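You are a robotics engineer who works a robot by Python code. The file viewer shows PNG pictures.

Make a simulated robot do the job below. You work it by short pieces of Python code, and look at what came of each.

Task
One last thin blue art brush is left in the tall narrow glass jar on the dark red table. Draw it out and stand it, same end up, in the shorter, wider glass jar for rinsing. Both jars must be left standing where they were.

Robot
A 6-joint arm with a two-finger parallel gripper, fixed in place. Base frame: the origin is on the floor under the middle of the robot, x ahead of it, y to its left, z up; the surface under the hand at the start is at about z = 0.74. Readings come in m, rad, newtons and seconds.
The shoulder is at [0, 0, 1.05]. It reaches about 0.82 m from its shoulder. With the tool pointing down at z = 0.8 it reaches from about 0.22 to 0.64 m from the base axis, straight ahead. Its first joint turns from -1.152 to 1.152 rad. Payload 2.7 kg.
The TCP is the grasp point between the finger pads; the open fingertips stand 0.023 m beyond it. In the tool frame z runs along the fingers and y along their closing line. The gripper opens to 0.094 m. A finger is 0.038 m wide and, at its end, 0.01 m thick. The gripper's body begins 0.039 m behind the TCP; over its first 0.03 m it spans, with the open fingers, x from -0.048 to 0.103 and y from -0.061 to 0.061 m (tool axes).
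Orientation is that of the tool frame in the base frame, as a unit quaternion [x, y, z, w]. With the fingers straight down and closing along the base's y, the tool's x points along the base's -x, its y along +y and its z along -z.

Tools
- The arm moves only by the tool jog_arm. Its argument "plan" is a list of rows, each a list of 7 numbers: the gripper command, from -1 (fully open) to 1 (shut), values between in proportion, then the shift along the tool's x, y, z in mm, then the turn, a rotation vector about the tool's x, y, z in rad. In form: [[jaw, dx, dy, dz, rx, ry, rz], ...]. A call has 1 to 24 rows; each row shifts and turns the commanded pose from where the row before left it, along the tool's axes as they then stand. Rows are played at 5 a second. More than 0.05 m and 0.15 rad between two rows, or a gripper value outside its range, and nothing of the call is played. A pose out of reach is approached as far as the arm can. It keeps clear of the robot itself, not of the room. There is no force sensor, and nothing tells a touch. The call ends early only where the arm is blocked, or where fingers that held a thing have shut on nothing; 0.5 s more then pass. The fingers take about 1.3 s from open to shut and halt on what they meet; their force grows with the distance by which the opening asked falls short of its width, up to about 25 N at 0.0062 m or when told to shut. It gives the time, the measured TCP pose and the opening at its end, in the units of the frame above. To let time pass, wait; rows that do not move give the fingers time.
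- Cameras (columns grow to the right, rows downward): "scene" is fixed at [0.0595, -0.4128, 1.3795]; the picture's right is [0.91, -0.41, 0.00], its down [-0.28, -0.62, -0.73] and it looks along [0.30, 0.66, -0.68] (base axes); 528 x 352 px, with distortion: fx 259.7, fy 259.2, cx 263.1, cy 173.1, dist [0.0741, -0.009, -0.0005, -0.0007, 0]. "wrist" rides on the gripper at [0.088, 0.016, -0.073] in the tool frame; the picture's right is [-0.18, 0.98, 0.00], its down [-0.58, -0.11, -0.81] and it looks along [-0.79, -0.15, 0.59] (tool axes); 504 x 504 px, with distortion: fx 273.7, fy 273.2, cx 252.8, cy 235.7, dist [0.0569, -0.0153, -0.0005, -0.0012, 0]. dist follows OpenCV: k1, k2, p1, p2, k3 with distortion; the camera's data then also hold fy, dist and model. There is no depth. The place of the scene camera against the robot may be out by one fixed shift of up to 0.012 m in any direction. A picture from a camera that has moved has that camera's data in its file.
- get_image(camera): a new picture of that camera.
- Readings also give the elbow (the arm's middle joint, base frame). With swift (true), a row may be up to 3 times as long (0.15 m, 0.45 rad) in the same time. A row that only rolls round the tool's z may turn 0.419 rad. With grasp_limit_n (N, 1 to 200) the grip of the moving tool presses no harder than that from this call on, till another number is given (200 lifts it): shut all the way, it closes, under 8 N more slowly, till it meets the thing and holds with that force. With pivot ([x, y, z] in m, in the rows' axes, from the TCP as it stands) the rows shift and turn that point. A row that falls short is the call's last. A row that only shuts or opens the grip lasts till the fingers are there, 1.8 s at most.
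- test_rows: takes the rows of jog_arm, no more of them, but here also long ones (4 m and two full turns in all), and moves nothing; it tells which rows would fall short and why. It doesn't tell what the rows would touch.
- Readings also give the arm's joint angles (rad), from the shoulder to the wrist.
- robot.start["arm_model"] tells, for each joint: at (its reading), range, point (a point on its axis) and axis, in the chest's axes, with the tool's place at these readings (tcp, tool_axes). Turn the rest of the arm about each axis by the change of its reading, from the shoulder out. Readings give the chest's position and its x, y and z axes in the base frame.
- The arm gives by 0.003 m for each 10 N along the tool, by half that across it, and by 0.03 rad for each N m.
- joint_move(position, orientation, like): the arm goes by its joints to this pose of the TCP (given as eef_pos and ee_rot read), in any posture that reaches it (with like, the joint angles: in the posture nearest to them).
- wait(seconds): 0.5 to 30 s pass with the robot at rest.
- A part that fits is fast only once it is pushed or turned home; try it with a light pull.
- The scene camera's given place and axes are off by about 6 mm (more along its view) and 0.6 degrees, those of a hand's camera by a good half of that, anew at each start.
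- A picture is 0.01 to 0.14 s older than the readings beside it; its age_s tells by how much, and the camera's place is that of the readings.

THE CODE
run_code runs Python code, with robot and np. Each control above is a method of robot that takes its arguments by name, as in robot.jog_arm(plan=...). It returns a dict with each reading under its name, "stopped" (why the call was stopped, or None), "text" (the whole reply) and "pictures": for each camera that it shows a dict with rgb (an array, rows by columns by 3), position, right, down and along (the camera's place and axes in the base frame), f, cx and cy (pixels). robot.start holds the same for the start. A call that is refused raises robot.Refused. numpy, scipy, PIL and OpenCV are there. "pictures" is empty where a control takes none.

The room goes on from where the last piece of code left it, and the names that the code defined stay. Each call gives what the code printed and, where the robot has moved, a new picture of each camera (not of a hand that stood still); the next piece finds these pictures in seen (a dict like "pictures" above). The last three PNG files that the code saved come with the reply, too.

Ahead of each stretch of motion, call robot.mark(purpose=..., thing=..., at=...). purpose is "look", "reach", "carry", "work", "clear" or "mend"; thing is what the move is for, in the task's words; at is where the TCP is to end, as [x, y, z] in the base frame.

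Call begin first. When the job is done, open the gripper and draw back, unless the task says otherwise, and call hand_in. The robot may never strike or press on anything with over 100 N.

Request:
begin()

```text
The code runs in /workdir/runs/start0.
clock: 0.0
eef_pos: [0.3738, -0.0973, 1.1042]
ee_rot: [0.001, 1.0, 0.0, 0.001]
gripper_width: 0.0939
joint angles: [0.127, 0.145, 0.0, 1.787, 0.002, 1.21, -0.127]
elbow: [0.0734, -0.0084, 1.3654]
chest position: [-0.0006, 0.0003, 1.0499]
chest axes: [[1.0, -0.0004, 0.0], [0.0004, 1.0, 0.0], [0.0, 0.0, 1.0]]
at 0 s; pictures: scene, wrist
```

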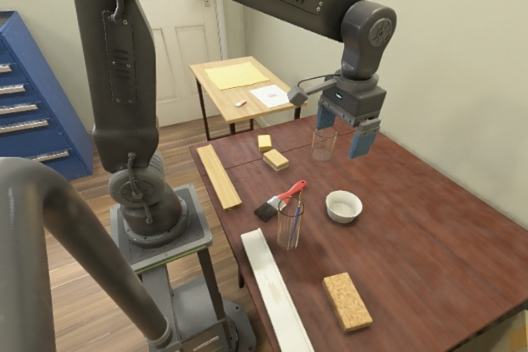

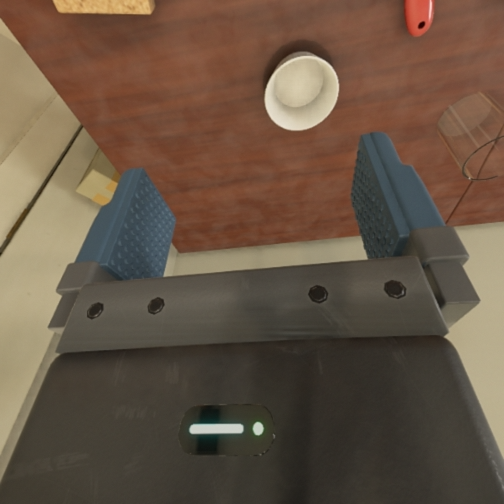

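```python
from PIL import Image
import cv2
s=robot.start
print(s.keys())
print(s['arm_model'])
for k,v in s['pictures'].items():
    print(k,{a:b for a,b in v.items() if a!='rgb'})
sc=s['pictures']['scene']['rgb']
def crop(im,box,k,name):
    Image.fromarray(im).crop(box).resize(((box[2]-box[0])*k,(box[3]-box[1])*k),Image.BICUBIC).save(name)
crop(sc,(240,170,340,270),10,'a.png')
crop(sc,(285,105,365,185),12,'b.png')
crop(sc,(0,0,528,352),3,'c.png')
```

```text
dict_keys(['stopped', 'text', 'clock', 'eef_pos', 'ee_rot', 'gripper_width', 'joint angles', 'elbow', 'chest position', 'chest axes', 'pictures', 'arm_model'])
{'at': [0.12793, 0.14469, 0.0, 1.78652, 0.00087, 1.20864, -0.12758], 'range': [[-1.11701, 1.11701], [-1.46608, 2.05949], [0.0, 0.0], [0.03491, 2.56563], [-2.86234, 2.86234], [-2.00713, 2.00713], [-3.00197, 3.00197]], 'point': [[0.0, 0.0, -0.117], [0.0, 0.0, 0.0], [0.0137, -0.0018, 0.095], [0.0735, -0.0095, 0.3126], [0.1784, -0.023, 0.3029], [0.3741, -0.0971, 0.2261], [0.3742, -0.0971, 0.1611]], 'axis': [[0.0, 0.0, -1.0], [0.1276, 0.9918, 0.0], [0.0, 0.0, 0.0], [0.1276, 0.9918, 0.0], [0.9281, -0.1194, -0.3527], [0.1279, 0.9918, 0.0008], [0.0017, 0.0006, -1.0]], 'slides': [False, False, False, False, False, False, False], 'tcp': [0.3744, -0.097, 0.0541], 'tool_axes': [[-1.0, 0.0006, -0.0017], [0.0006, 1.0, 0.0006], [0.0017, 0.0006, -1.0]]}
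scene {'position': array([ 0.0595, -0.4128,  1.3795]), 'right': array([ 0.9103, -0.4139,  0.    ]), 'down': array([-0.2829, -0.6221, -0.73  ]), 'along': array([ 0.3022,  0.6645, -0.6834]), 'f': 259.7, 'cx': 263.1, 'cy': 173.1, 'fy': 259.2, 'dist': array([ 0.0741, -0.009 , -0.0005, -0.0007,  0.    ]), 'model': 'radial', 'age_s': 0.103}
wrist {'position': array([ 0.286 , -0.0807,  1.1771]), 'right': array([ 1.844e-01,  9.828e-01, -5.000e-04]), 'down': array([ 0.5808, -0.1086,  0.8068]), 'along': array([ 0.7929, -0.149 , -0.5908]), 'f': 273.7, 'cx': 252.8, 'cy': 235.7, 'fy': 273.2, 'dist': array([ 0.0569, -0.0153, -0.0005, -0.0012,  0.    ]), 'model': 'radial', 'age_s': 0.099}
at 0 s; pictures: a.png, b.png, c.png
```

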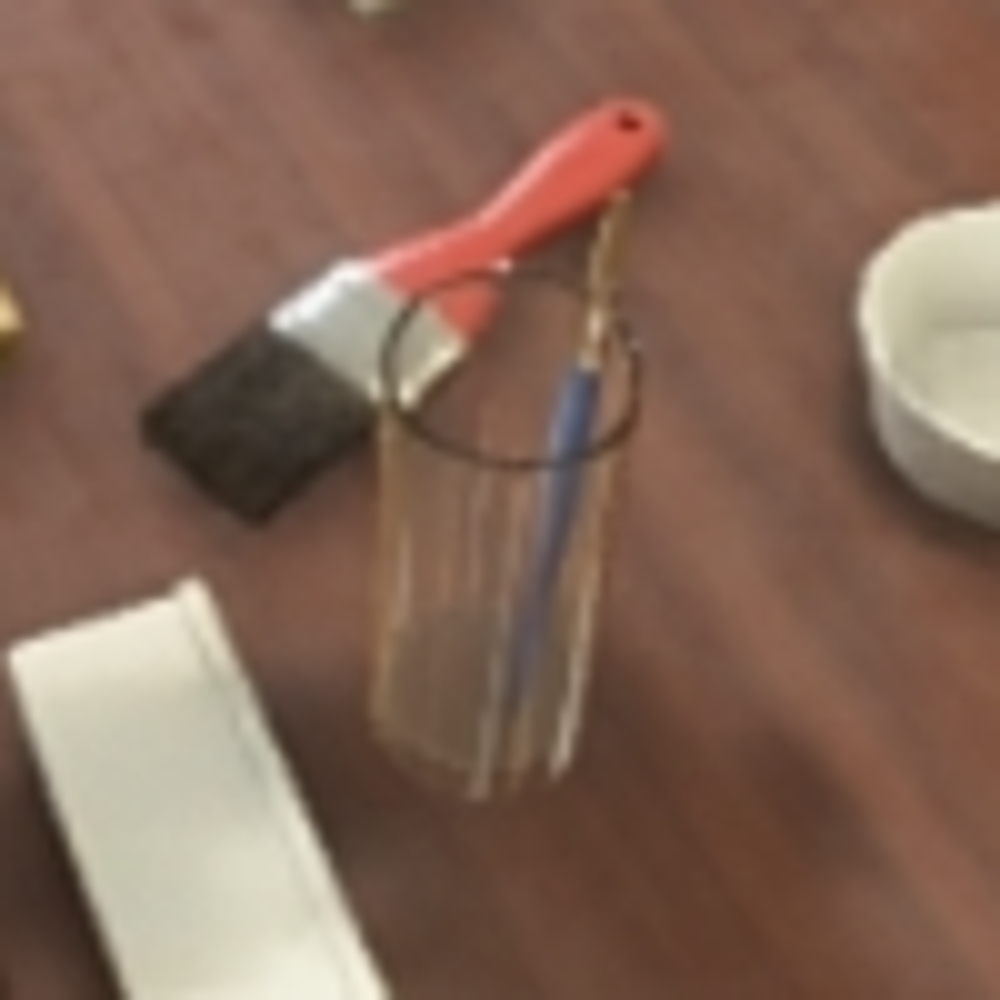

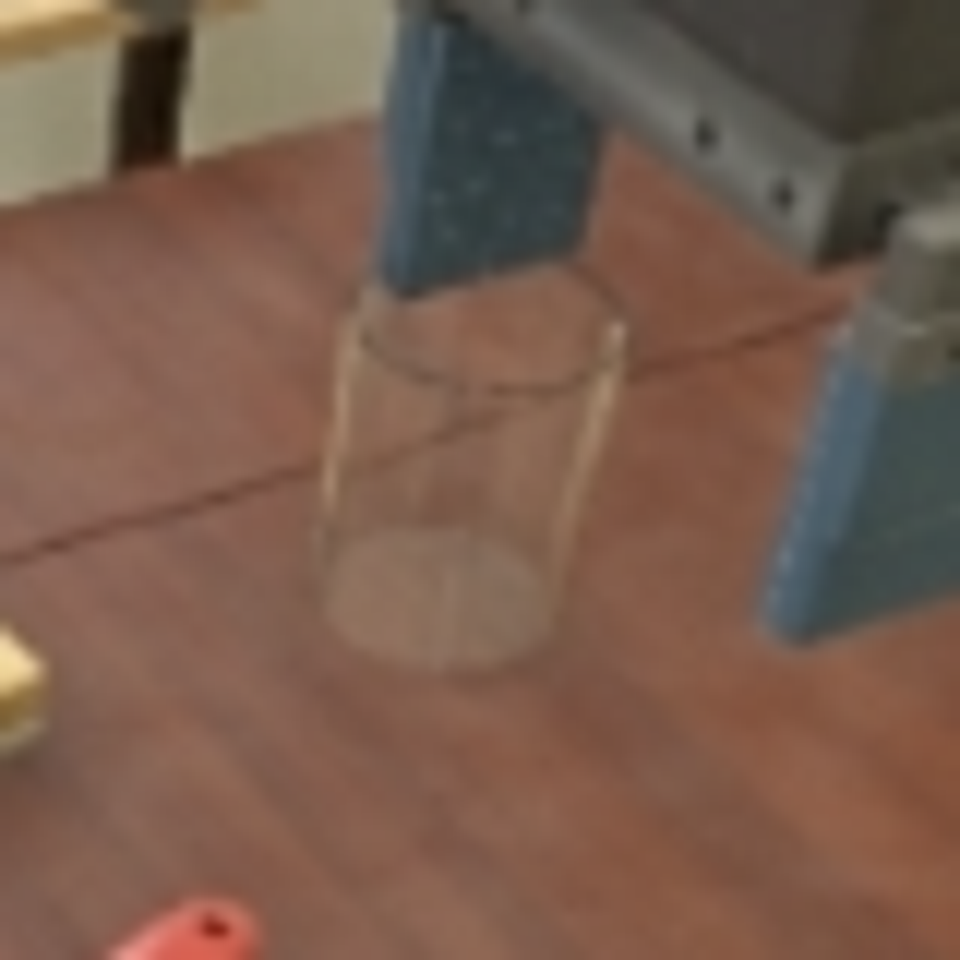

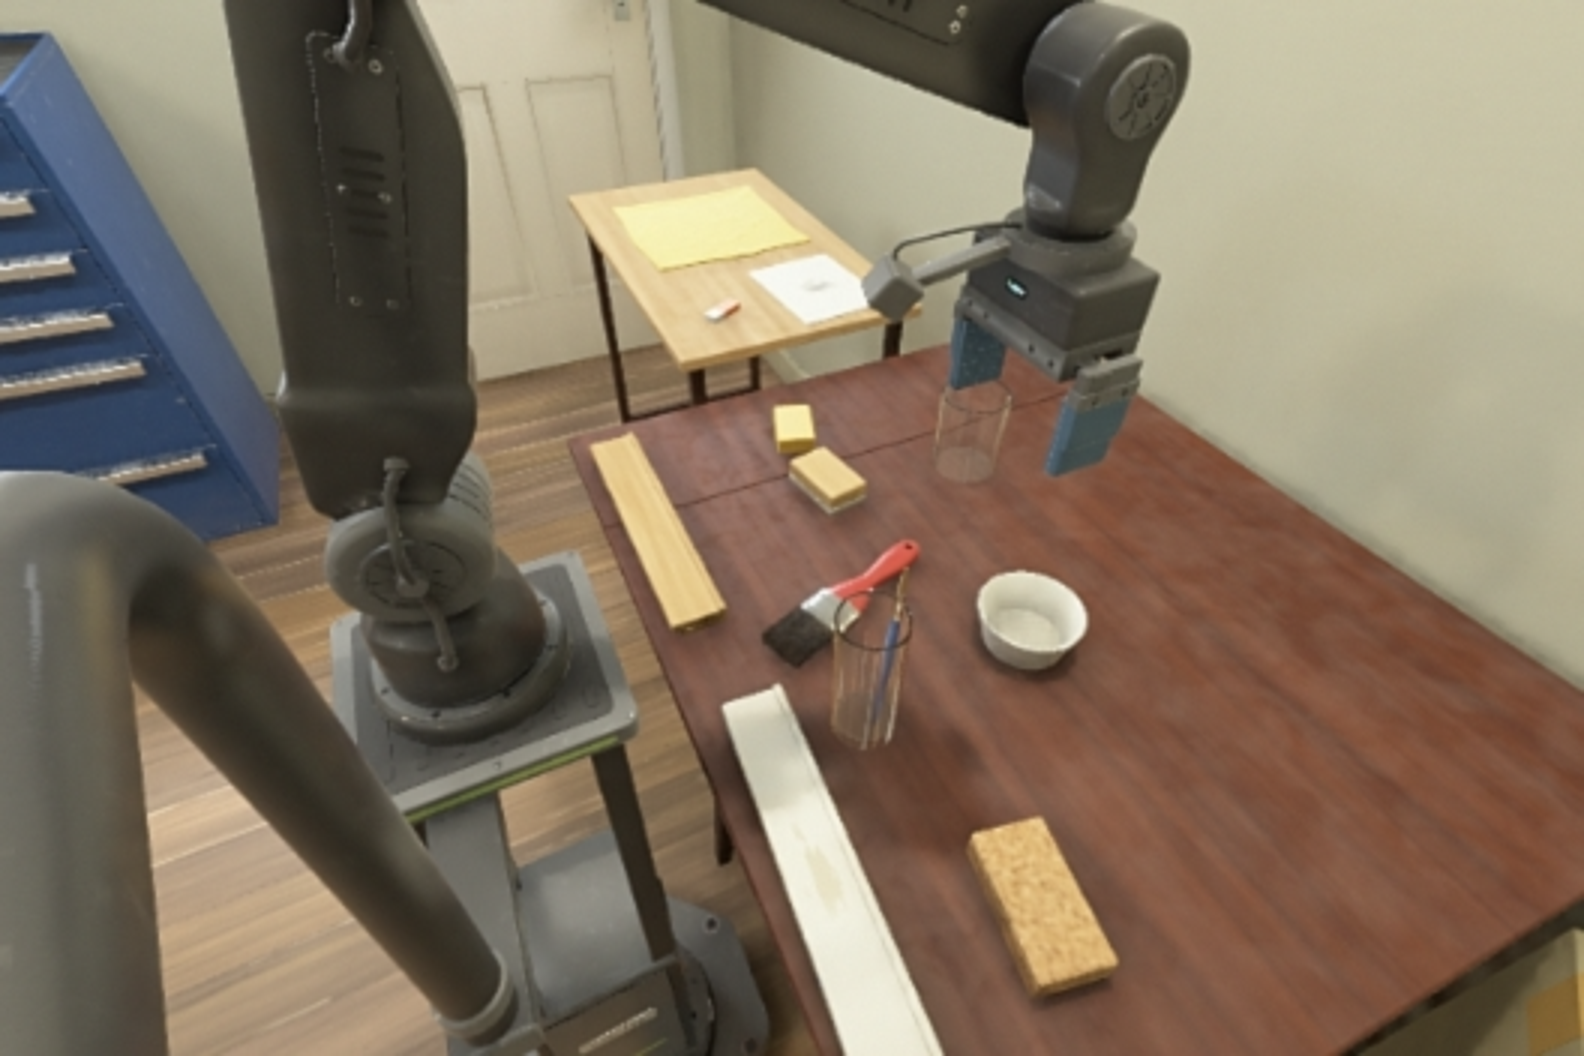

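```python
from scipy.spatial.transform import Rotation as Rot
from scipy.optimize import least_squares
def Kof(p): return np.array([[p['f'],0,p['cx']],[0,p.get('fy',p['f']),p['cy']],[0,0,1.]])
def Rof(p):
    M=np.stack([p['right'],p['down'],p['along']],1).astype(float)
    u,_,vt=np.linalg.svd(M); return u@vt
def ray(p,u,v):
    q=cv2.undistortPoints(np.array([[[u,v]]],float),Kof(p),np.array(p['dist'],float))[0,0]
    d=Rof(p)@np.array([q[0],q[1],1]); return np.array(p['position'],float),d/np.linalg.norm(d)
def onz(p,u,v,z):
    o,d=ray(p,u,v); return o+d*(z-o[2])/d[2]
def proj(p,X):
    X=np.atleast_2d(np.array(X,float)); c=(X-p['position'])@Rof(p)
    return cv2.projectPoints(c,np.zeros(3),np.zeros(3),Kof(p),np.array(p['dist'],float))[0][:,0]
def tri(rs):
    A=np.zeros((3,3));b=np.zeros(3)
    for o,d in rs:
        M=np.eye(3)-np.outer(d,d);A+=M;b+=M@o
    X=np.linalg.solve(A,b)
    return X,[np.linalg.norm(np.cross(X-o,d)) for o,d in rs]
np.set_printoptions(precision=4,suppress=True)
S0=s['pictures']['scene'];W0=s['pictures']['wrist']
def c2p(box,k,X,Y): return box[0]+X/k-0.5, box[1]+Y/k-0.5
ba=(240,170);bb=(285,105)
print('tall base',onz(S0,*c2p(ba,10,472,700),0.745))
for z in (0.86,0.88,0.9): print('tall rim',z,onz(S0,*c2p(ba,10,511,367),z),onz(S0,*c2p(ba,10,385,367),z),onz(S0,*c2p(ba,10,638,367),z))
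print('wide base',onz(S0,*c2p(bb,12,438,598),0.745),onz(S0,*c2p(bb,12,322,598),0.745),onz(S0,*c2p(bb,12,555,598),0.745))
for z in (0.84,0.86,0.88): print('wide rim',z,onz(S0,*c2p(bb,12,490,322),z))
print(tri([ray(S0,*c2p(ba,10,629,122)),ray(W0,421,24.5)]))
crop(W0['rgb'],(404,70,504,200),8,'a.png')
crop(W0['rgb'],(0,0,504,504),2,'b.png')
```

```text
tall base [ 0.2875 -0.0709  0.745 ]
tall rim 0.86 [ 0.3019 -0.0505  0.86  ] [ 0.2724 -0.0372  0.86  ] [ 0.3316 -0.064   0.86  ]
tall rim 0.88 [ 0.2926 -0.0645  0.88  ] [ 0.2642 -0.0516  0.88  ] [ 0.3212 -0.0774  0.88  ]
tall rim 0.9 [ 0.2833 -0.0784  0.9   ] [ 0.256  -0.0661  0.9   ] [ 0.3107 -0.0908  0.9   ]
wide base [0.5874 0.2083 0.745 ] [0.5537 0.2238 0.745 ] [0.6213 0.1927 0.745 ]
wide rim 0.84 [0.597 0.221 0.84 ]
wide rim 0.86 [0.5771 0.1975 0.86  ]
wide rim 0.88 [0.5572 0.174  0.88  ]
(array([0.4531, 0.11  , 0.7408]), [np.float64(0.005430464330273762), np.float64(0.005430464330273735)])
at 0 s; pictures: a.png, b.png
```

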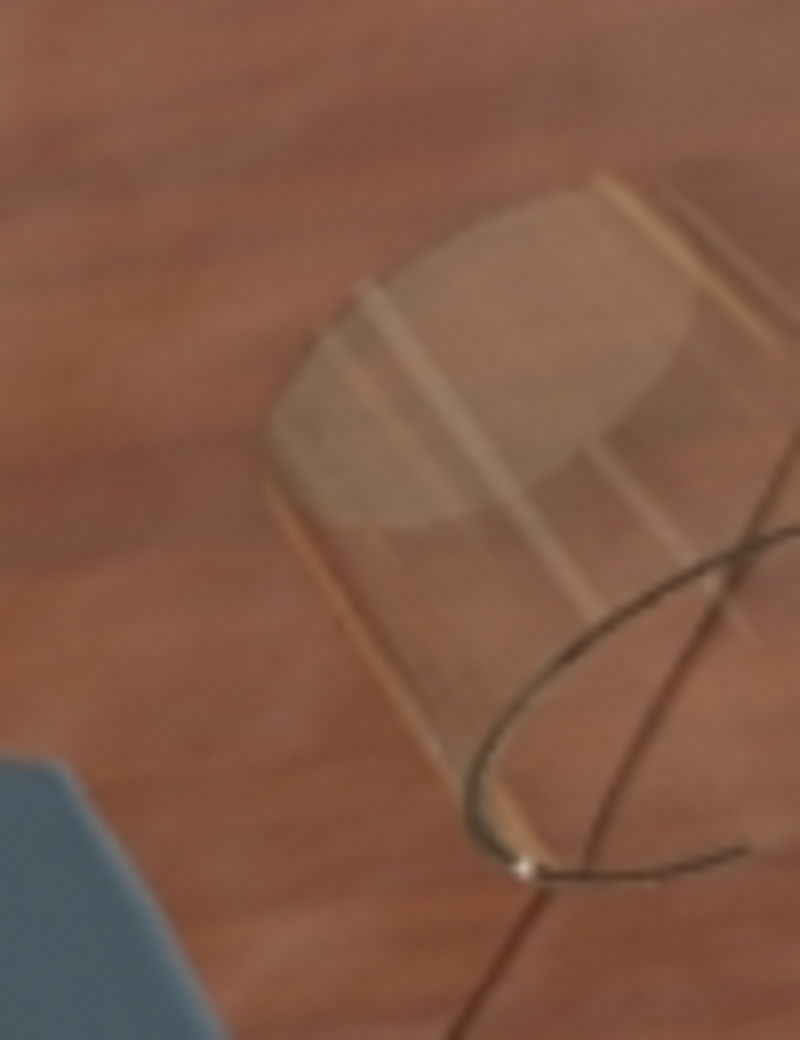

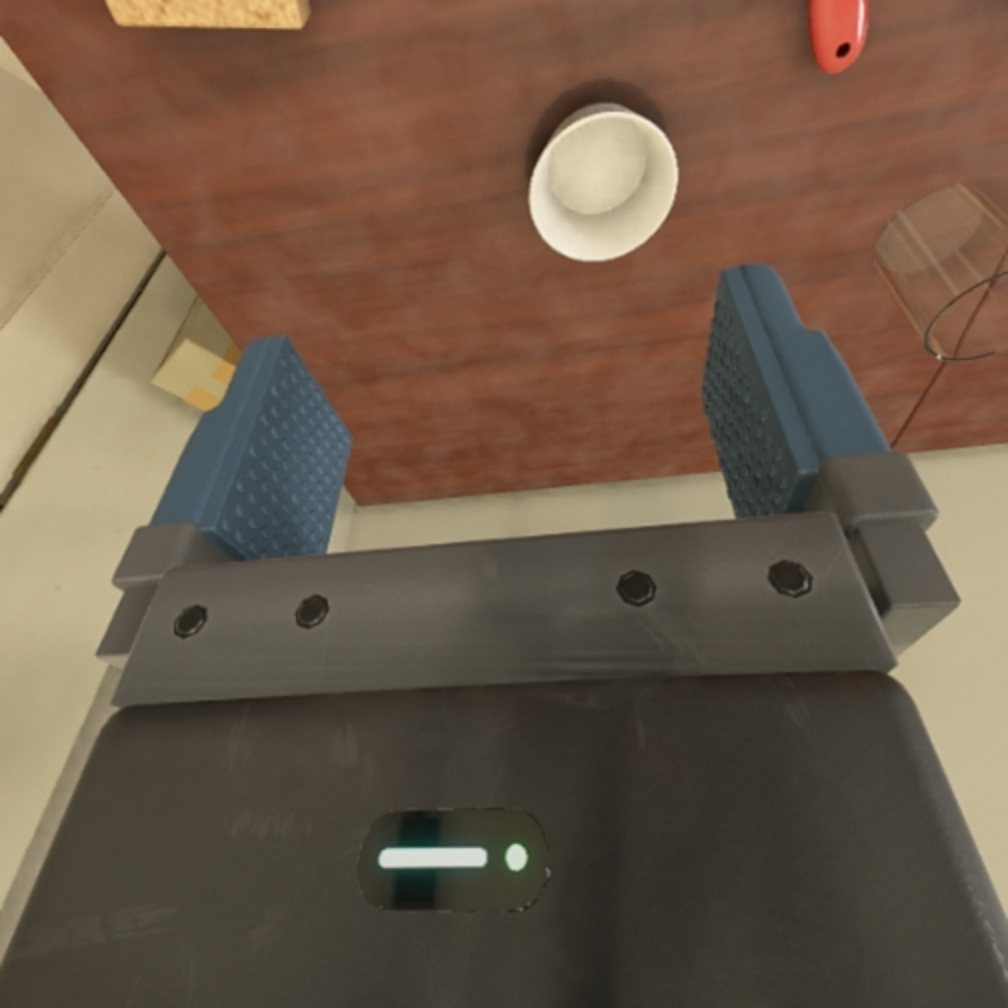

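```python
def avg(cam,n=8):
    ims=[]
    for i in range(n):
        r=robot.get_image(camera=cam); p=r['pictures'][cam]; ims.append(p['rgb'].astype(float))
    p=dict(p); p['rgb']=np.clip(np.mean(ims,0)+.5,0,255).astype(np.uint8); p['flt']=np.mean(ims,0); p['sd']=np.std(ims,0).mean()
    return p
S1=avg('scene');print(S1['sd'])
W1=avg('wrist');print(W1['sd'])
def crop2(im,box,k,name,gain=1.0):
    a=im[box[1]:box[3],box[0]:box[2]].astype(float)
    m=a.mean((0,1)); a=np.clip((a-m)*gain+ (m if gain==1 else 128),0,255).astype(np.uint8)
    a=cv2.resize(a,None,fx=k,fy=k,interpolation=cv2.INTER_CUBIC)
    Image.fromarray(a).save(name); return a
crop2(S1['rgb'],(268,184,314,256),16,'a.png',2.2);
```

```text
0.6918778205098362
3.506163581627949
at 0 s; pictures: a.png
```

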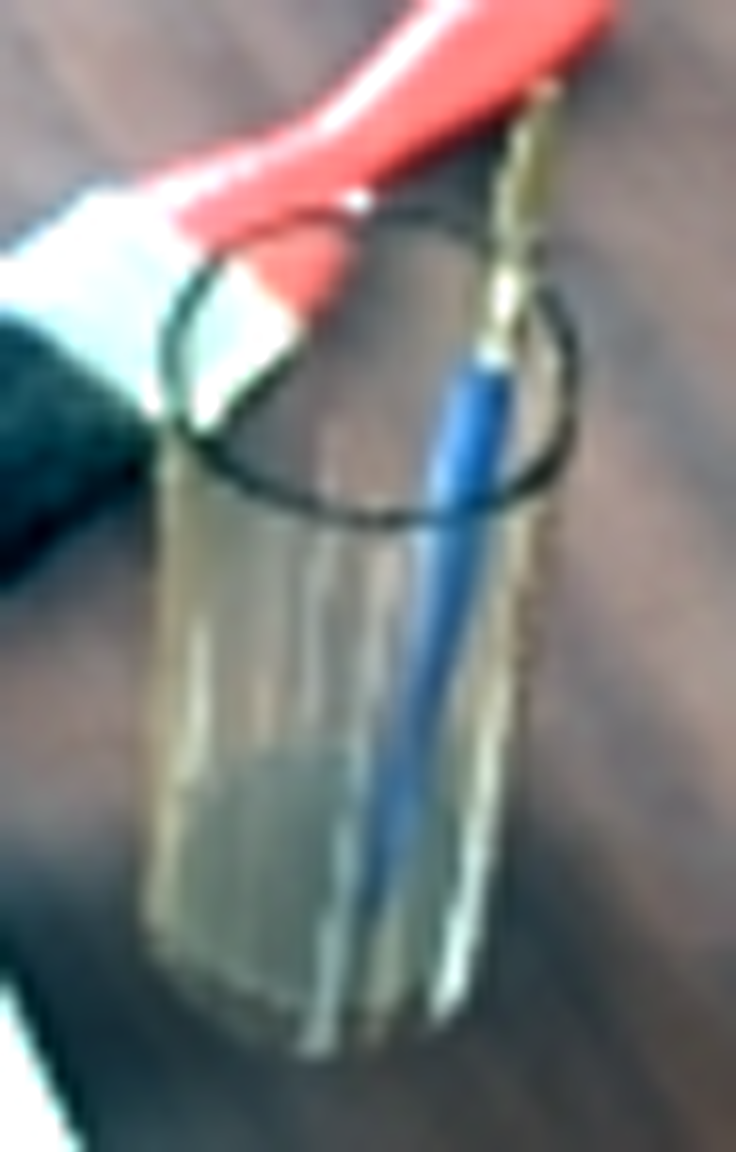

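```python
bc=(268,184)
rimpts=[(170,370),(190,290),(260,228),(340,212),(420,217),(480,240),(545,300),(570,370),(560,440),(520,485),(460,512),(380,520),(300,505),(230,470),(185,425)]
for z in (0.88,0.89,0.9):
    P=np.array([onz(S1,*c2p(bc,16,*q),z) for q in rimpts])
    f=least_squares(lambda a:np.hypot(P[:,0]-a[0],P[:,1]-a[1])-a[2],[.29,-.07,.03]);print(z,f.x,np.abs(f.fun).max())
P=np.array([onz(S1,*c2p(bc,16,*q),0.74) for q in [(145,920),(170,980),(230,1025),(315,1055),(380,1045),(445,1020),(478,960)]])
f=least_squares(lambda a:np.hypot(P[:,0]-a[0],P[:,1]-a[1])-a[2],[.29,-.07,.03]);print('base',f.x,np.abs(f.fun).max())
for ft in [(365,930),(350,990)]:
  foot=onz(S1,*c2p(bc,16,*ft),0.746)
  for nm,q in (('near',(460,490)),('far',(508,270))):
    c=onz(S1,*c2p(bc,16,*q),0.89); d=(c-foot)/np.linalg.norm(c-foot)
    tip=tri([(foot,d),ray(S1,*c2p(bc,16,545,85))])[0]; fer=tri([(foot,d),ray(S1,*c2p(bc,16,490,365))])[0]
    print(nm,foot,c,d,'fer',fer,'tip',tip,np.linalg.norm(tip-foot))
```

```text
0.88 [ 0.293  -0.0641  0.0311] 0.000742483262982721
0.89 [ 0.2883 -0.0711  0.0305] 0.0007276186734953144
0.9 [ 0.2836 -0.0781  0.0299] 0.0007127539411400687
base [ 0.2904 -0.0691  0.0305] 0.0009947134646435228
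near [ 0.293  -0.0815  0.746 ] [ 0.2884 -0.098   0.89  ] [-0.0321 -0.1137  0.993 ] fer [ 0.2874 -0.102   0.9235] tip [ 0.285  -0.1092  0.9888] 0.24447952784939578
far [ 0.293  -0.0815  0.746 ] [ 0.3164 -0.064   0.89  ] [0.1592 0.1195 0.98  ] fer [ 0.3135 -0.0664  0.8713] tip [ 0.3219 -0.0596  0.9249] 0.18253914210232083
near [ 0.285  -0.0907  0.746 ] [ 0.2884 -0.098   0.89  ] [ 0.0231 -0.0508  0.9984] fer [ 0.2892 -0.0996  0.9201] tip [ 0.2902 -0.1024  0.9799] 0.23427278820436773
far [ 0.285  -0.0907  0.746 ] [ 0.3164 -0.064   0.89  ] [0.2095 0.1784 0.9614] fer [ 0.3128 -0.0673  0.8727] tip [ 0.3233 -0.0577  0.9225] 0.18361238684409423
at 0 s; pictures: none, as the robot has not moved
```

```python
am=s['arm_model'];q0=np.array(am['at']);CH=np.array([0,0,1.05])
def fk(q,pts=False):
    R=np.eye(3);t=np.zeros(3);P=[]
    for i in range(7):
        a=np.array(am['axis'][i],float);p=np.array(am['point'][i])
        P.append(R@p+t+CH)
        if np.linalg.norm(a)<.5: continue
        Ri=Rot.from_rotvec(a/np.linalg.norm(a)*(q[i]-q0[i])).as_matrix()
        t=t+R@(p-Ri@p);R=R@Ri
    X=R@np.array(am['tcp'])+t+CH;RR=R@np.array(am['tool_axes']).T
    return (X,RR,np.array(P)) if pts else (X,RR)
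def ik(X,R,qi=q0):
    def f(v):
        q=np.insert(v,2,0);x,r=fk(q);return np.r_[x-X,0.2*Rot.from_matrix(r.T@R).as_rotvec()]
    o=least_squares(f,np.delete(qi,2));return np.insert(o.x,2,0),np.linalg.norm(o.fun)
Rd=np.diag([-1.,1,-1])
def ori(yaw,tilt): return Rot.from_euler('z',yaw,degrees=True).as_matrix()@Rot.from_euler('y',-tilt,degrees=True).as_matrix()@Rd
G=np.array([0.288,-0.10,0.925])
for yaw in (20,35,50,65,80,95):
    R=ori(yaw,60)
    for back in (0.07,0):
        q,e=ik(G-back*R[:,2],R);print(yaw,back,q,round(e,4),fk(q,1)[2][5],fk(q,1)[2][3])
for yaw in (20,50,65):
  for z,t in ((1.08,60),(0.93,60),(0.91,32)):
    q,e=ik(np.array([.587,.208,z]),ori(yaw,t));print(yaw,z,t,q,round(e,4))
```

```text
20 0.07 [ 1.0532  0.198   0.      2.8576 -1.452  -1.035   0.0986] 0.0 [ 0.0911 -0.1717  1.046 ] [ 0.0448 -0.0788  1.3582]
20 0 [ 0.6712  0.404   0.      2.7722 -1.0036 -1.0657 -0.0337] 0.0 [ 0.148  -0.1509  1.011 ] [ 0.1188 -0.0944  1.3331]
35 0.07 [ 1.1366  0.2933  0.      2.6747 -1.8411 -1.0859  0.1934] 0.0 [ 0.1163 -0.2202  1.046 ] [ 0.0503 -0.1085  1.3482]
35 0 [ 0.8165  0.4369  0.      2.6689 -1.448  -1.0425  0.0411] 0.0 [ 0.166  -0.1854  1.011 ] [ 0.1102 -0.1174  1.328 ]
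50 0.07 [ 0.9633  0.4173  0.      2.2054  1.0815  1.2432 -2.6117] 0.0 [ 0.1533 -0.2606  1.046 ] [ 0.0887 -0.1277  1.3311]
50 0 [ 0.8802  0.4865  0.      2.5355 -1.8184 -1.0728  0.134 ] 0.0 [ 0.1922 -0.2141  1.011 ] [ 0.1112 -0.1346  1.3197]
65 0.07 [ 0.8847  0.5047  0.      2.0397  0.9221  1.367  -2.5977] 0.0 [ 0.1995 -0.29    1.046 ] [ 0.1137 -0.1389  1.3165]
65 0 [ 0.7356  0.5689  0.      2.1151  1.0728  1.2283 -2.6768] 0.0 [ 0.2251 -0.235   1.011 ] [ 0.1454 -0.1317  1.3044]
80 0.07 [ 0.7963  0.5882  0.      1.8833  0.784   1.492  -2.6106] 0.0 [ 0.2517 -0.3064  1.046 ] [ 0.1406 -0.1438  1.3005]
80 0 [ 0.6709  0.6205  0.      2.0039  0.8989  1.3379 -2.6783] 0.0 [ 0.2622 -0.2467  1.011 ] [ 0.1637 -0.13    1.2939]
95 0.07 [ 0.7009  0.6653  0.      1.7413  0.6576  1.6116 -2.6485] 0.0 [ 0.3063 -0.3088  1.046 ] [ 0.1679 -0.1418  1.2843]
95 0 [ 0.598   0.6695  0.      1.9054  0.7424  1.4428 -2.7091] 0.0 [ 0.3011 -0.2484  1.011 ] [ 0.1824 -0.1243  1.2834]
20 1.08 60 [-0.4118  0.5318  0.      1.5628  0.3406 -0.0204 -0.3097] 0.0107
20 0.93 60 [-0.438   0.8131  0.      1.628   0.2242 -0.3533 -0.1662] 0.0
20 0.91 32 [-0.4297  0.8674  0.      1.4039 -0.1378  0.3159  0.1996] 0.0
50 1.08 60 [-0.2266  0.6116  0.      1.3246  1.1718  0.6014 -1.4585] 0.0
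50 0.93 60 [-0.2365  0.8532  0.      1.6838 -1.059  -0.6313  0.6093] 0.0
50 0.91 32 [-0.3331  0.917   0.      1.2134  0.5184  0.5817 -0.9146] 0.0
65 1.08 60 [-0.1771  0.701   0.      1.172   1.1359  0.8959 -1.5489] 0.0
65 0.93 60 [-0.1472  0.921   0.      1.5579 -1.4762 -0.8125  0.7856] 0.0
65 0.91 32 [-0.2961  0.9686  0.      1.1     0.6001  0.7722 -1.2118] 0.0
at 0 s; pictures: none, as the robot has not moved
```

```python
from scipy.interpolate import CubicSpline, PchipInterpolator
R0=Rot.from_quat(s['ee_rot']).as_matrix();X0=np.array(s['eef_pos'])
camT=R0.T@(W0['position']-X0);camR=R0.T@Rof(W0)
def wcam(X,R):
    p={k:W0[k] for k in('f','fy','cx','cy','dist')};M=R@camR
    p.update(position=X+R@camT,right=M[:,0],down=M[:,1],along=M[:,2]);return p
cand=[[0.287,-0.106,0.985],[0.288,-0.10,0.922],[0.322,-0.06,0.925],[0.3135,-0.0664,0.871],[0.289,-0.07,0.89],[0.289,-0.085,0.745]]
for X,y,t in (([.285,-.16,1.045],40,22),([.275,-.165,1.03],45,20),([.275,-.17,1.02],50,30)):
    print(X,y,t,proj(wcam(np.array(X),ori(y,t)),cand).round().tolist(),ik(np.array(X),ori(y,t)))
def torows(X,R,poses):
    rows=[]
    for Xn,Rn,j in poses:
        rows.append([float(j)]+list(R.T@(Xn-X)*1000)+list(Rot.from_matrix(R.T@Rn).as_rotvec()));X,R=Xn,Rn
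    a=np.array(rows);print('rows',len(a),'max mm',np.linalg.norm(a[:,1:4],axis=1).max().round(1),'max rad',np.linalg.norm(a[:,4:],axis=1).max().round(3))
    return a.tolist()
def path(wps,ts,n,ease=0.6,kind='cubic'):
    # wps rows: x,y,z,yaw,tilt,jaw
    wps=np.array(wps,float)
    sp=CubicSpline(ts,wps,bc_type='natural') if kind=='cubic' else PchipInterpolator(ts,wps)
    u=np.arange(1,n+1)/n;u=(1-ease)*u+ease*(3*u**2-2*u**3)
    return [(v[:3],ori(v[3],v[4]),np.clip(v[5],-1,1)) for v in sp(u*ts[-1])]
ps=path([[*X0,0,0,-1],[.315,-.145,1.075,24,9,-.8],[.275,-.168,1.03,46,20,-.5]],[0,.5,1],9)
rows=torows(X0,R0,ps)
print(robot.test_rows(plan=rows)['text'])
```

```text
[0.285, -0.16, 1.045] 40 22 [[325.0, 132.0], [318.0, 48.0], [326.0, 106.0], [319.0, 40.0], [343.0, 30.0], [305.0, -123.0]] (array([ 0.5663,  0.0142,  0.    ,  2.1196,  0.4584,  0.9391, -1.5255]), np.float64(5.050043512680807e-09))
[0.275, -0.165, 1.03] 45 20 [[315.0, 173.0], [309.0, 94.0], [313.0, 142.0], [308.0, 82.0], [330.0, 77.0], [297.0, -65.0]] (array([ 0.5824,  0.0426,  0.    ,  2.1386,  0.43  ,  0.9332, -1.6216]), np.float64(6.631093235511692e-09))
[0.275, -0.17, 1.02] 50 30 [[313.0, 174.0], [307.0, 83.0], [304.0, 127.0], [301.0, 57.0], [326.0, 57.0], [293.0, -135.0]] (array([ 0.6987,  0.1207,  0.    ,  2.1056,  0.6293,  1.0148, -1.9382]), np.float64(1.6766872469606456e-10))
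rows 9 max mm 21.7 max rad 0.126
every row is in reach
at 0 s; pictures: scene, wrist
```

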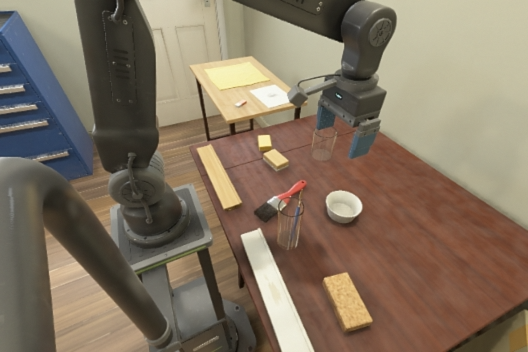

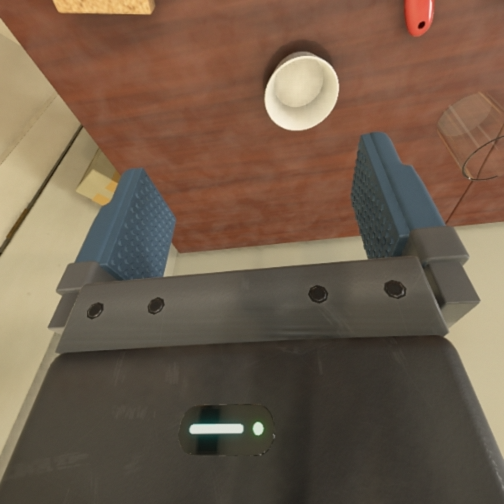

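```python
ps=path([[*X0,0,0,-1],[.315,-.145,1.075,24,9,-1],[.275,-.168,1.03,46,20,-1]],[0,.5,1],9)
robot.mark(purpose='reach',thing='thin blue art brush',at=[.275,-.168,1.03])
r=robot.jog_arm(plan=torows(X0,R0,ps));print(r['text'])
cur=[.275,-.168,1.03,46,20,-1]
W2=avg('wrist');S2=avg('scene',4)
crop2(W2['rgb'],(220,0,420,220),5,'a.png');
```

```text
rows 9 max mm 21.7 max rad 0.126
clock: 2.3
eef_pos: [0.2755, -0.1685, 1.0302]
ee_rot: [-0.386, 0.906, 0.068, 0.159]
gripper_width: 0.0939
joint angles: [0.588, 0.051, 0.0, 2.128, 0.428, 0.946, -1.642]
elbow: [0.0348, -0.0254, 1.3689]
joints allow a turn about the tool's z of: [4.538, -1.222]
chest position: [-0.0006, 0.0003, 1.0499]
chest axes: [[1.0, 0.0, 0.0], [0.0, 1.0, 0.0], [0.0, 0.0, 1.0]]
at 2 s; pictures: scene, wrist, a.png
```

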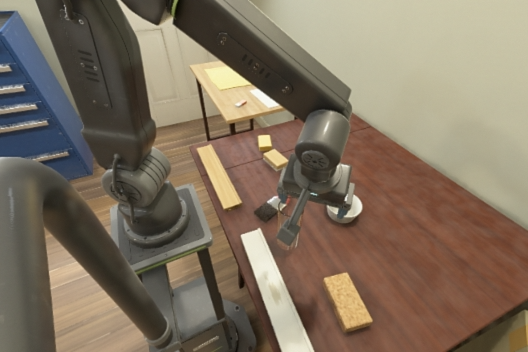

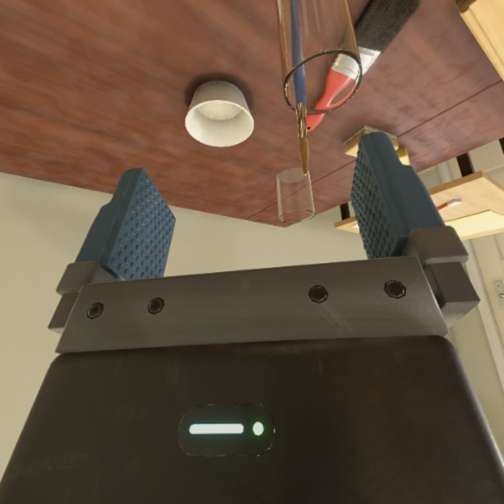

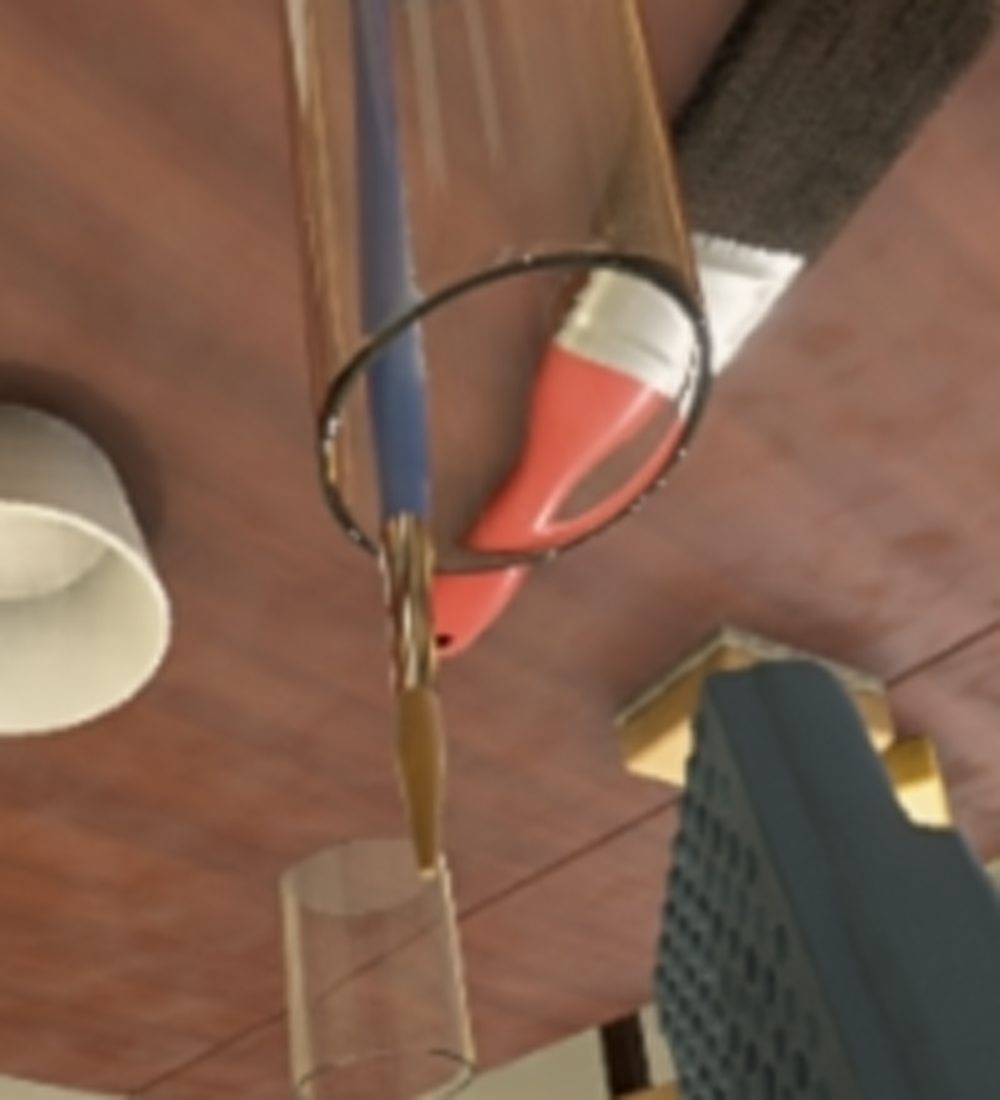

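```python
bw=(220,0)
for nm,a,b in (('tip',(545,85),(428,876)),('bristle base',(519,235),(417,690)),('ferrule base',(490,365),(406,520))):
    print(nm,tri([ray(S1,*c2p(bc,16,*a)),ray(W2,*c2p(bw,5,*b))]))
print('hole',tri([ray(S0,*c2p(ba,10,629,122)),ray(W2,*c2p(bw,5,444,639))]),tri([ray(W0,421,24.5),ray(W2,*c2p(bw,5,444,639))]))
rimW=[(325,450),(335,400),(370,352),(420,310),(480,277),(540,260),(600,258),(660,273),(695,310),(706,360),(697,420),(665,475),(610,522),(550,553),(490,566),(440,567),(365,543),(335,503)]
for z in (0.87,0.88,0.89,0.9):
    P=np.array([onz(W2,*c2p(bw,5,*q),z) for q in rimW])
    f=least_squares(lambda a:np.hypot(P[:,0]-a[0],P[:,1]-a[1])-a[2],[.29,-.07,.03]);print(z,f.x,np.abs(f.fun).max())
crop2(W2['rgb'],(262,158,330,236),13,'a.png',2.0);
crop2(W2['rgb'],(170,70,270,160),10,'b.png');
crop2(S1['rgb'],(300,120,350,168),20,'c.png',2.5);
```

```text
tip (array([ 0.2877, -0.11  ,  0.9871]), [np.float64(0.002878069080087408), np.float64(0.0028780690800875564)])
bristle base (array([ 0.2825, -0.115 ,  0.9657]), [np.float64(0.0021905996671354997), np.float64(0.002190599667135673)])
ferrule base (array([ 0.2765, -0.1206,  0.9483]), [np.float64(0.002052702011642111), np.float64(0.00205270201164208)])
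hole (array([0.4191, 0.0681, 0.7915]), [np.float64(0.00290833363094435), np.float64(0.0029083336309443973)]) (array([0.4501, 0.101 , 0.7581]), [np.float64(0.0014061155099124977), np.float64(0.0014061155099125498)])
0.87 [ 0.31  -0.05   0.034] 0.0008147950994644368
0.88 [ 0.3039 -0.0591  0.0323] 0.0007739118359707947
0.89 [ 0.2978 -0.0682  0.0306] 0.0007330289539789689
0.9 [ 0.2918 -0.0774  0.0289] 0.0006921461330906785
at 2 s; pictures: a.png, b.png, c.png
```

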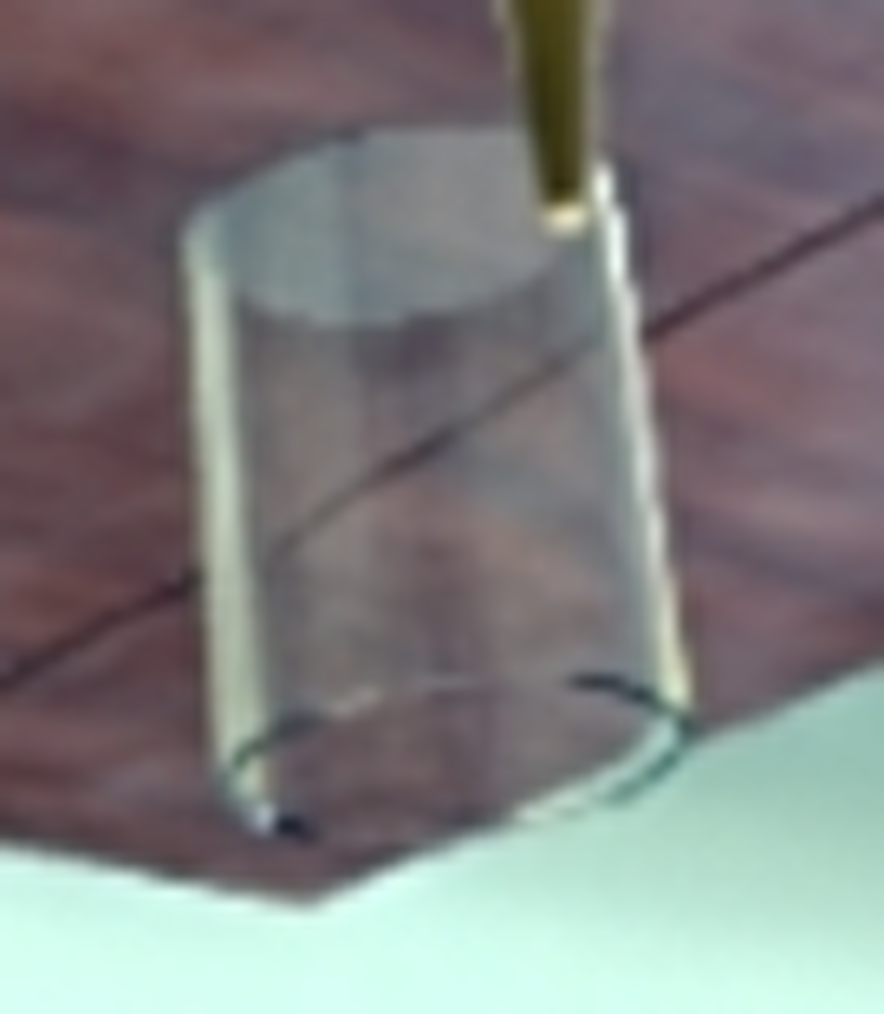

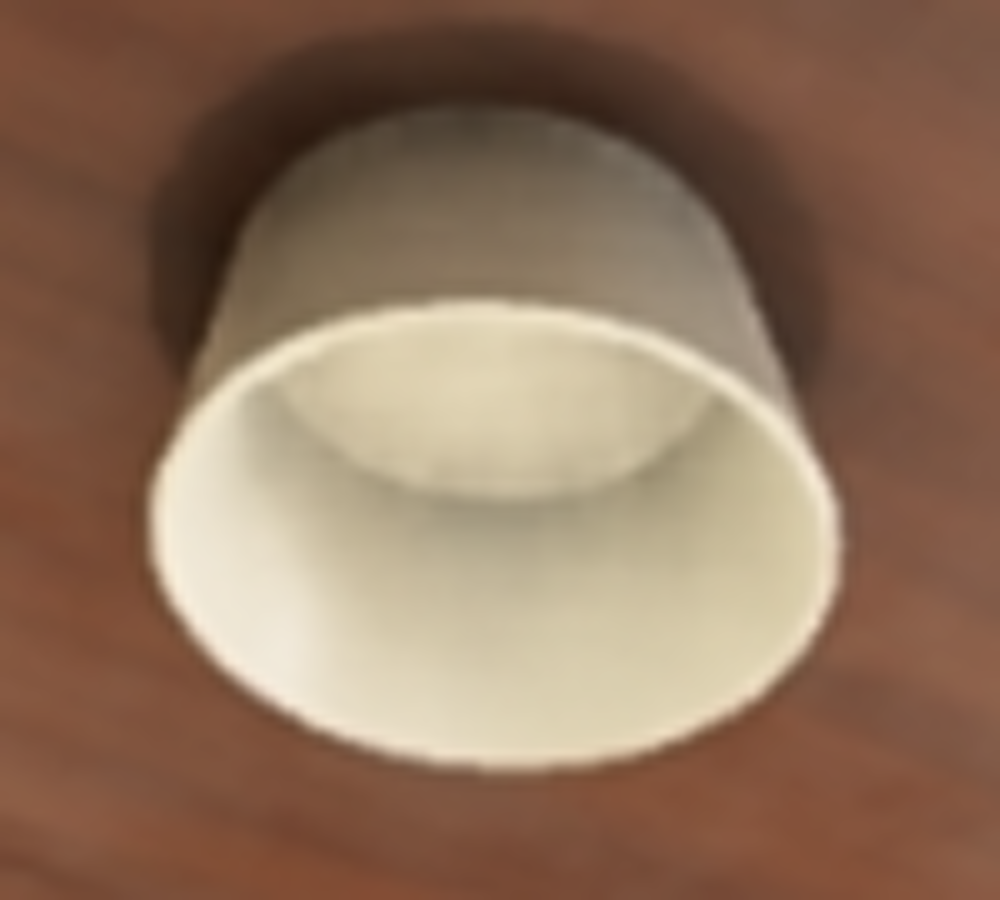

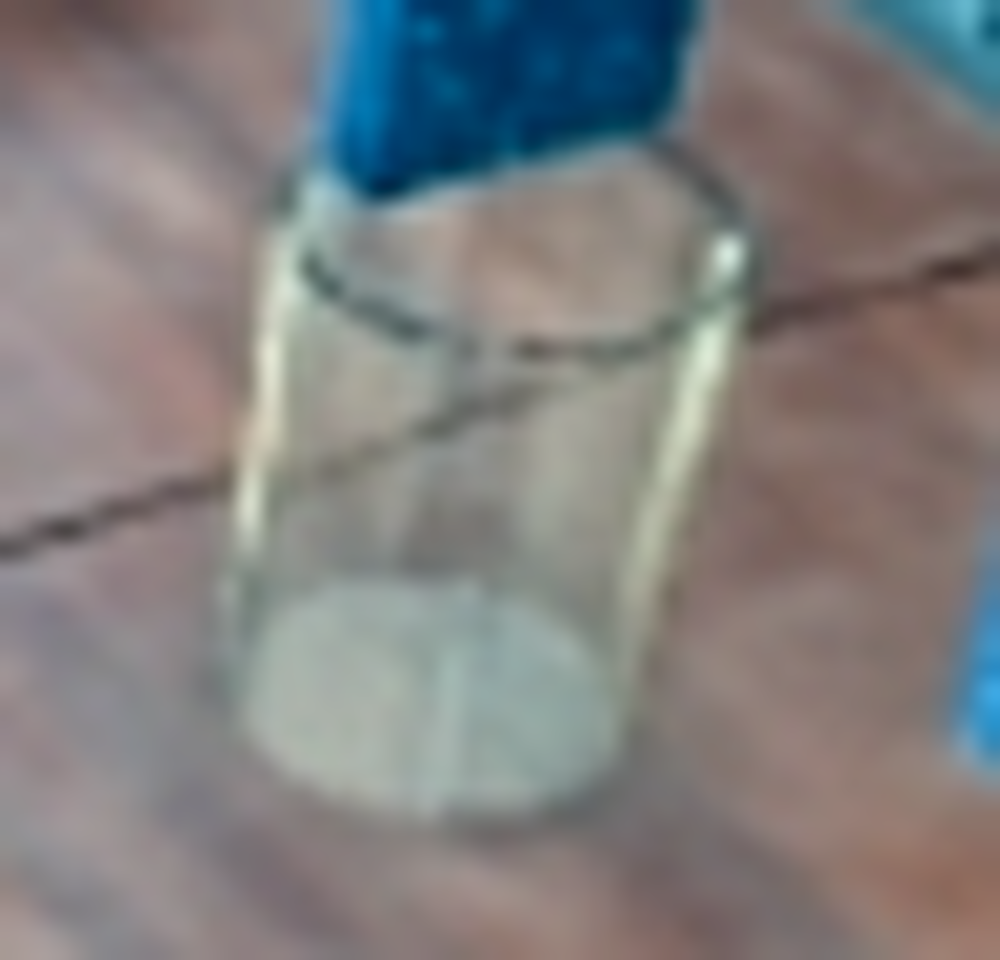

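```python
G=np.array([.296,-.10,.925]);Rg=ori(72,65)
pre=G-0.068*Rg[:,2];print(pre)
qn=np.array(r['joint angles'])
print(ik(pre,Rg,qn),ik(G,Rg,qn),ik(G+[0,0,.18],Rg,qn))
nxt=[*pre,72,65,-0.1]
ps=path([cur,nxt],[0,1],9)
rows=torows(np.array(cur[:3]),ori(*cur[3:5]),ps)
t=robot.test_rows(plan=rows)['text'];print(t)
if 'every row is in reach' in t:
    robot.mark(purpose='reach',thing='thin blue art brush',at=list(map(float,pre)))
    r=robot.jog_arm(plan=rows);print(r['text']);cur=nxt
    W3=avg('wrist');S3=avg('scene',4)
    crop2(W3['rgb'],(140,0,380,290),4,'a.png');crop2(S3['rgb'],(240,160,360,280),8,'b.png')
```

```text
[ 0.277  -0.1586  0.9537]
(array([ 0.8508,  0.6148,  0.    ,  1.9219,  0.8973,  1.4865, -2.6289]), np.float64(3.697007951135332e-10)) (array([ 0.7142,  0.647 ,  0.    ,  2.0197,  1.0248,  1.3545, -2.6958]), np.float64(1.4107987336998816e-10)) (array([ 0.7105,  0.1837,  0.    ,  1.9519,  0.9937,  1.6401, -2.2451]), np.float64(7.033916137563467e-14))
rows 9 max mm 11.1 max rad 0.131
every row is in reach
clock: 4.8
eef_pos: [0.2764, -0.1575, 0.9542]
ee_rot: [-0.497, 0.682, 0.314, 0.435]
gripper_width: 0.0509
joint angles: [0.852, 0.611, 0.0, 1.925, 0.899, 1.485, -2.63]
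elbow: [0.1349, -0.1554, 1.2938]
joints allow a turn about the tool's z of: [5.585, -0.349]
chest position: [-0.0006, 0.0003, 1.0499]
chest axes: [[1.0, 0.0, 0.0], [0.0, 1.0, 0.0], [0.0, 0.0, 1.0]]
at 5 s; pictures: scene, wrist, a.png, b.png
```

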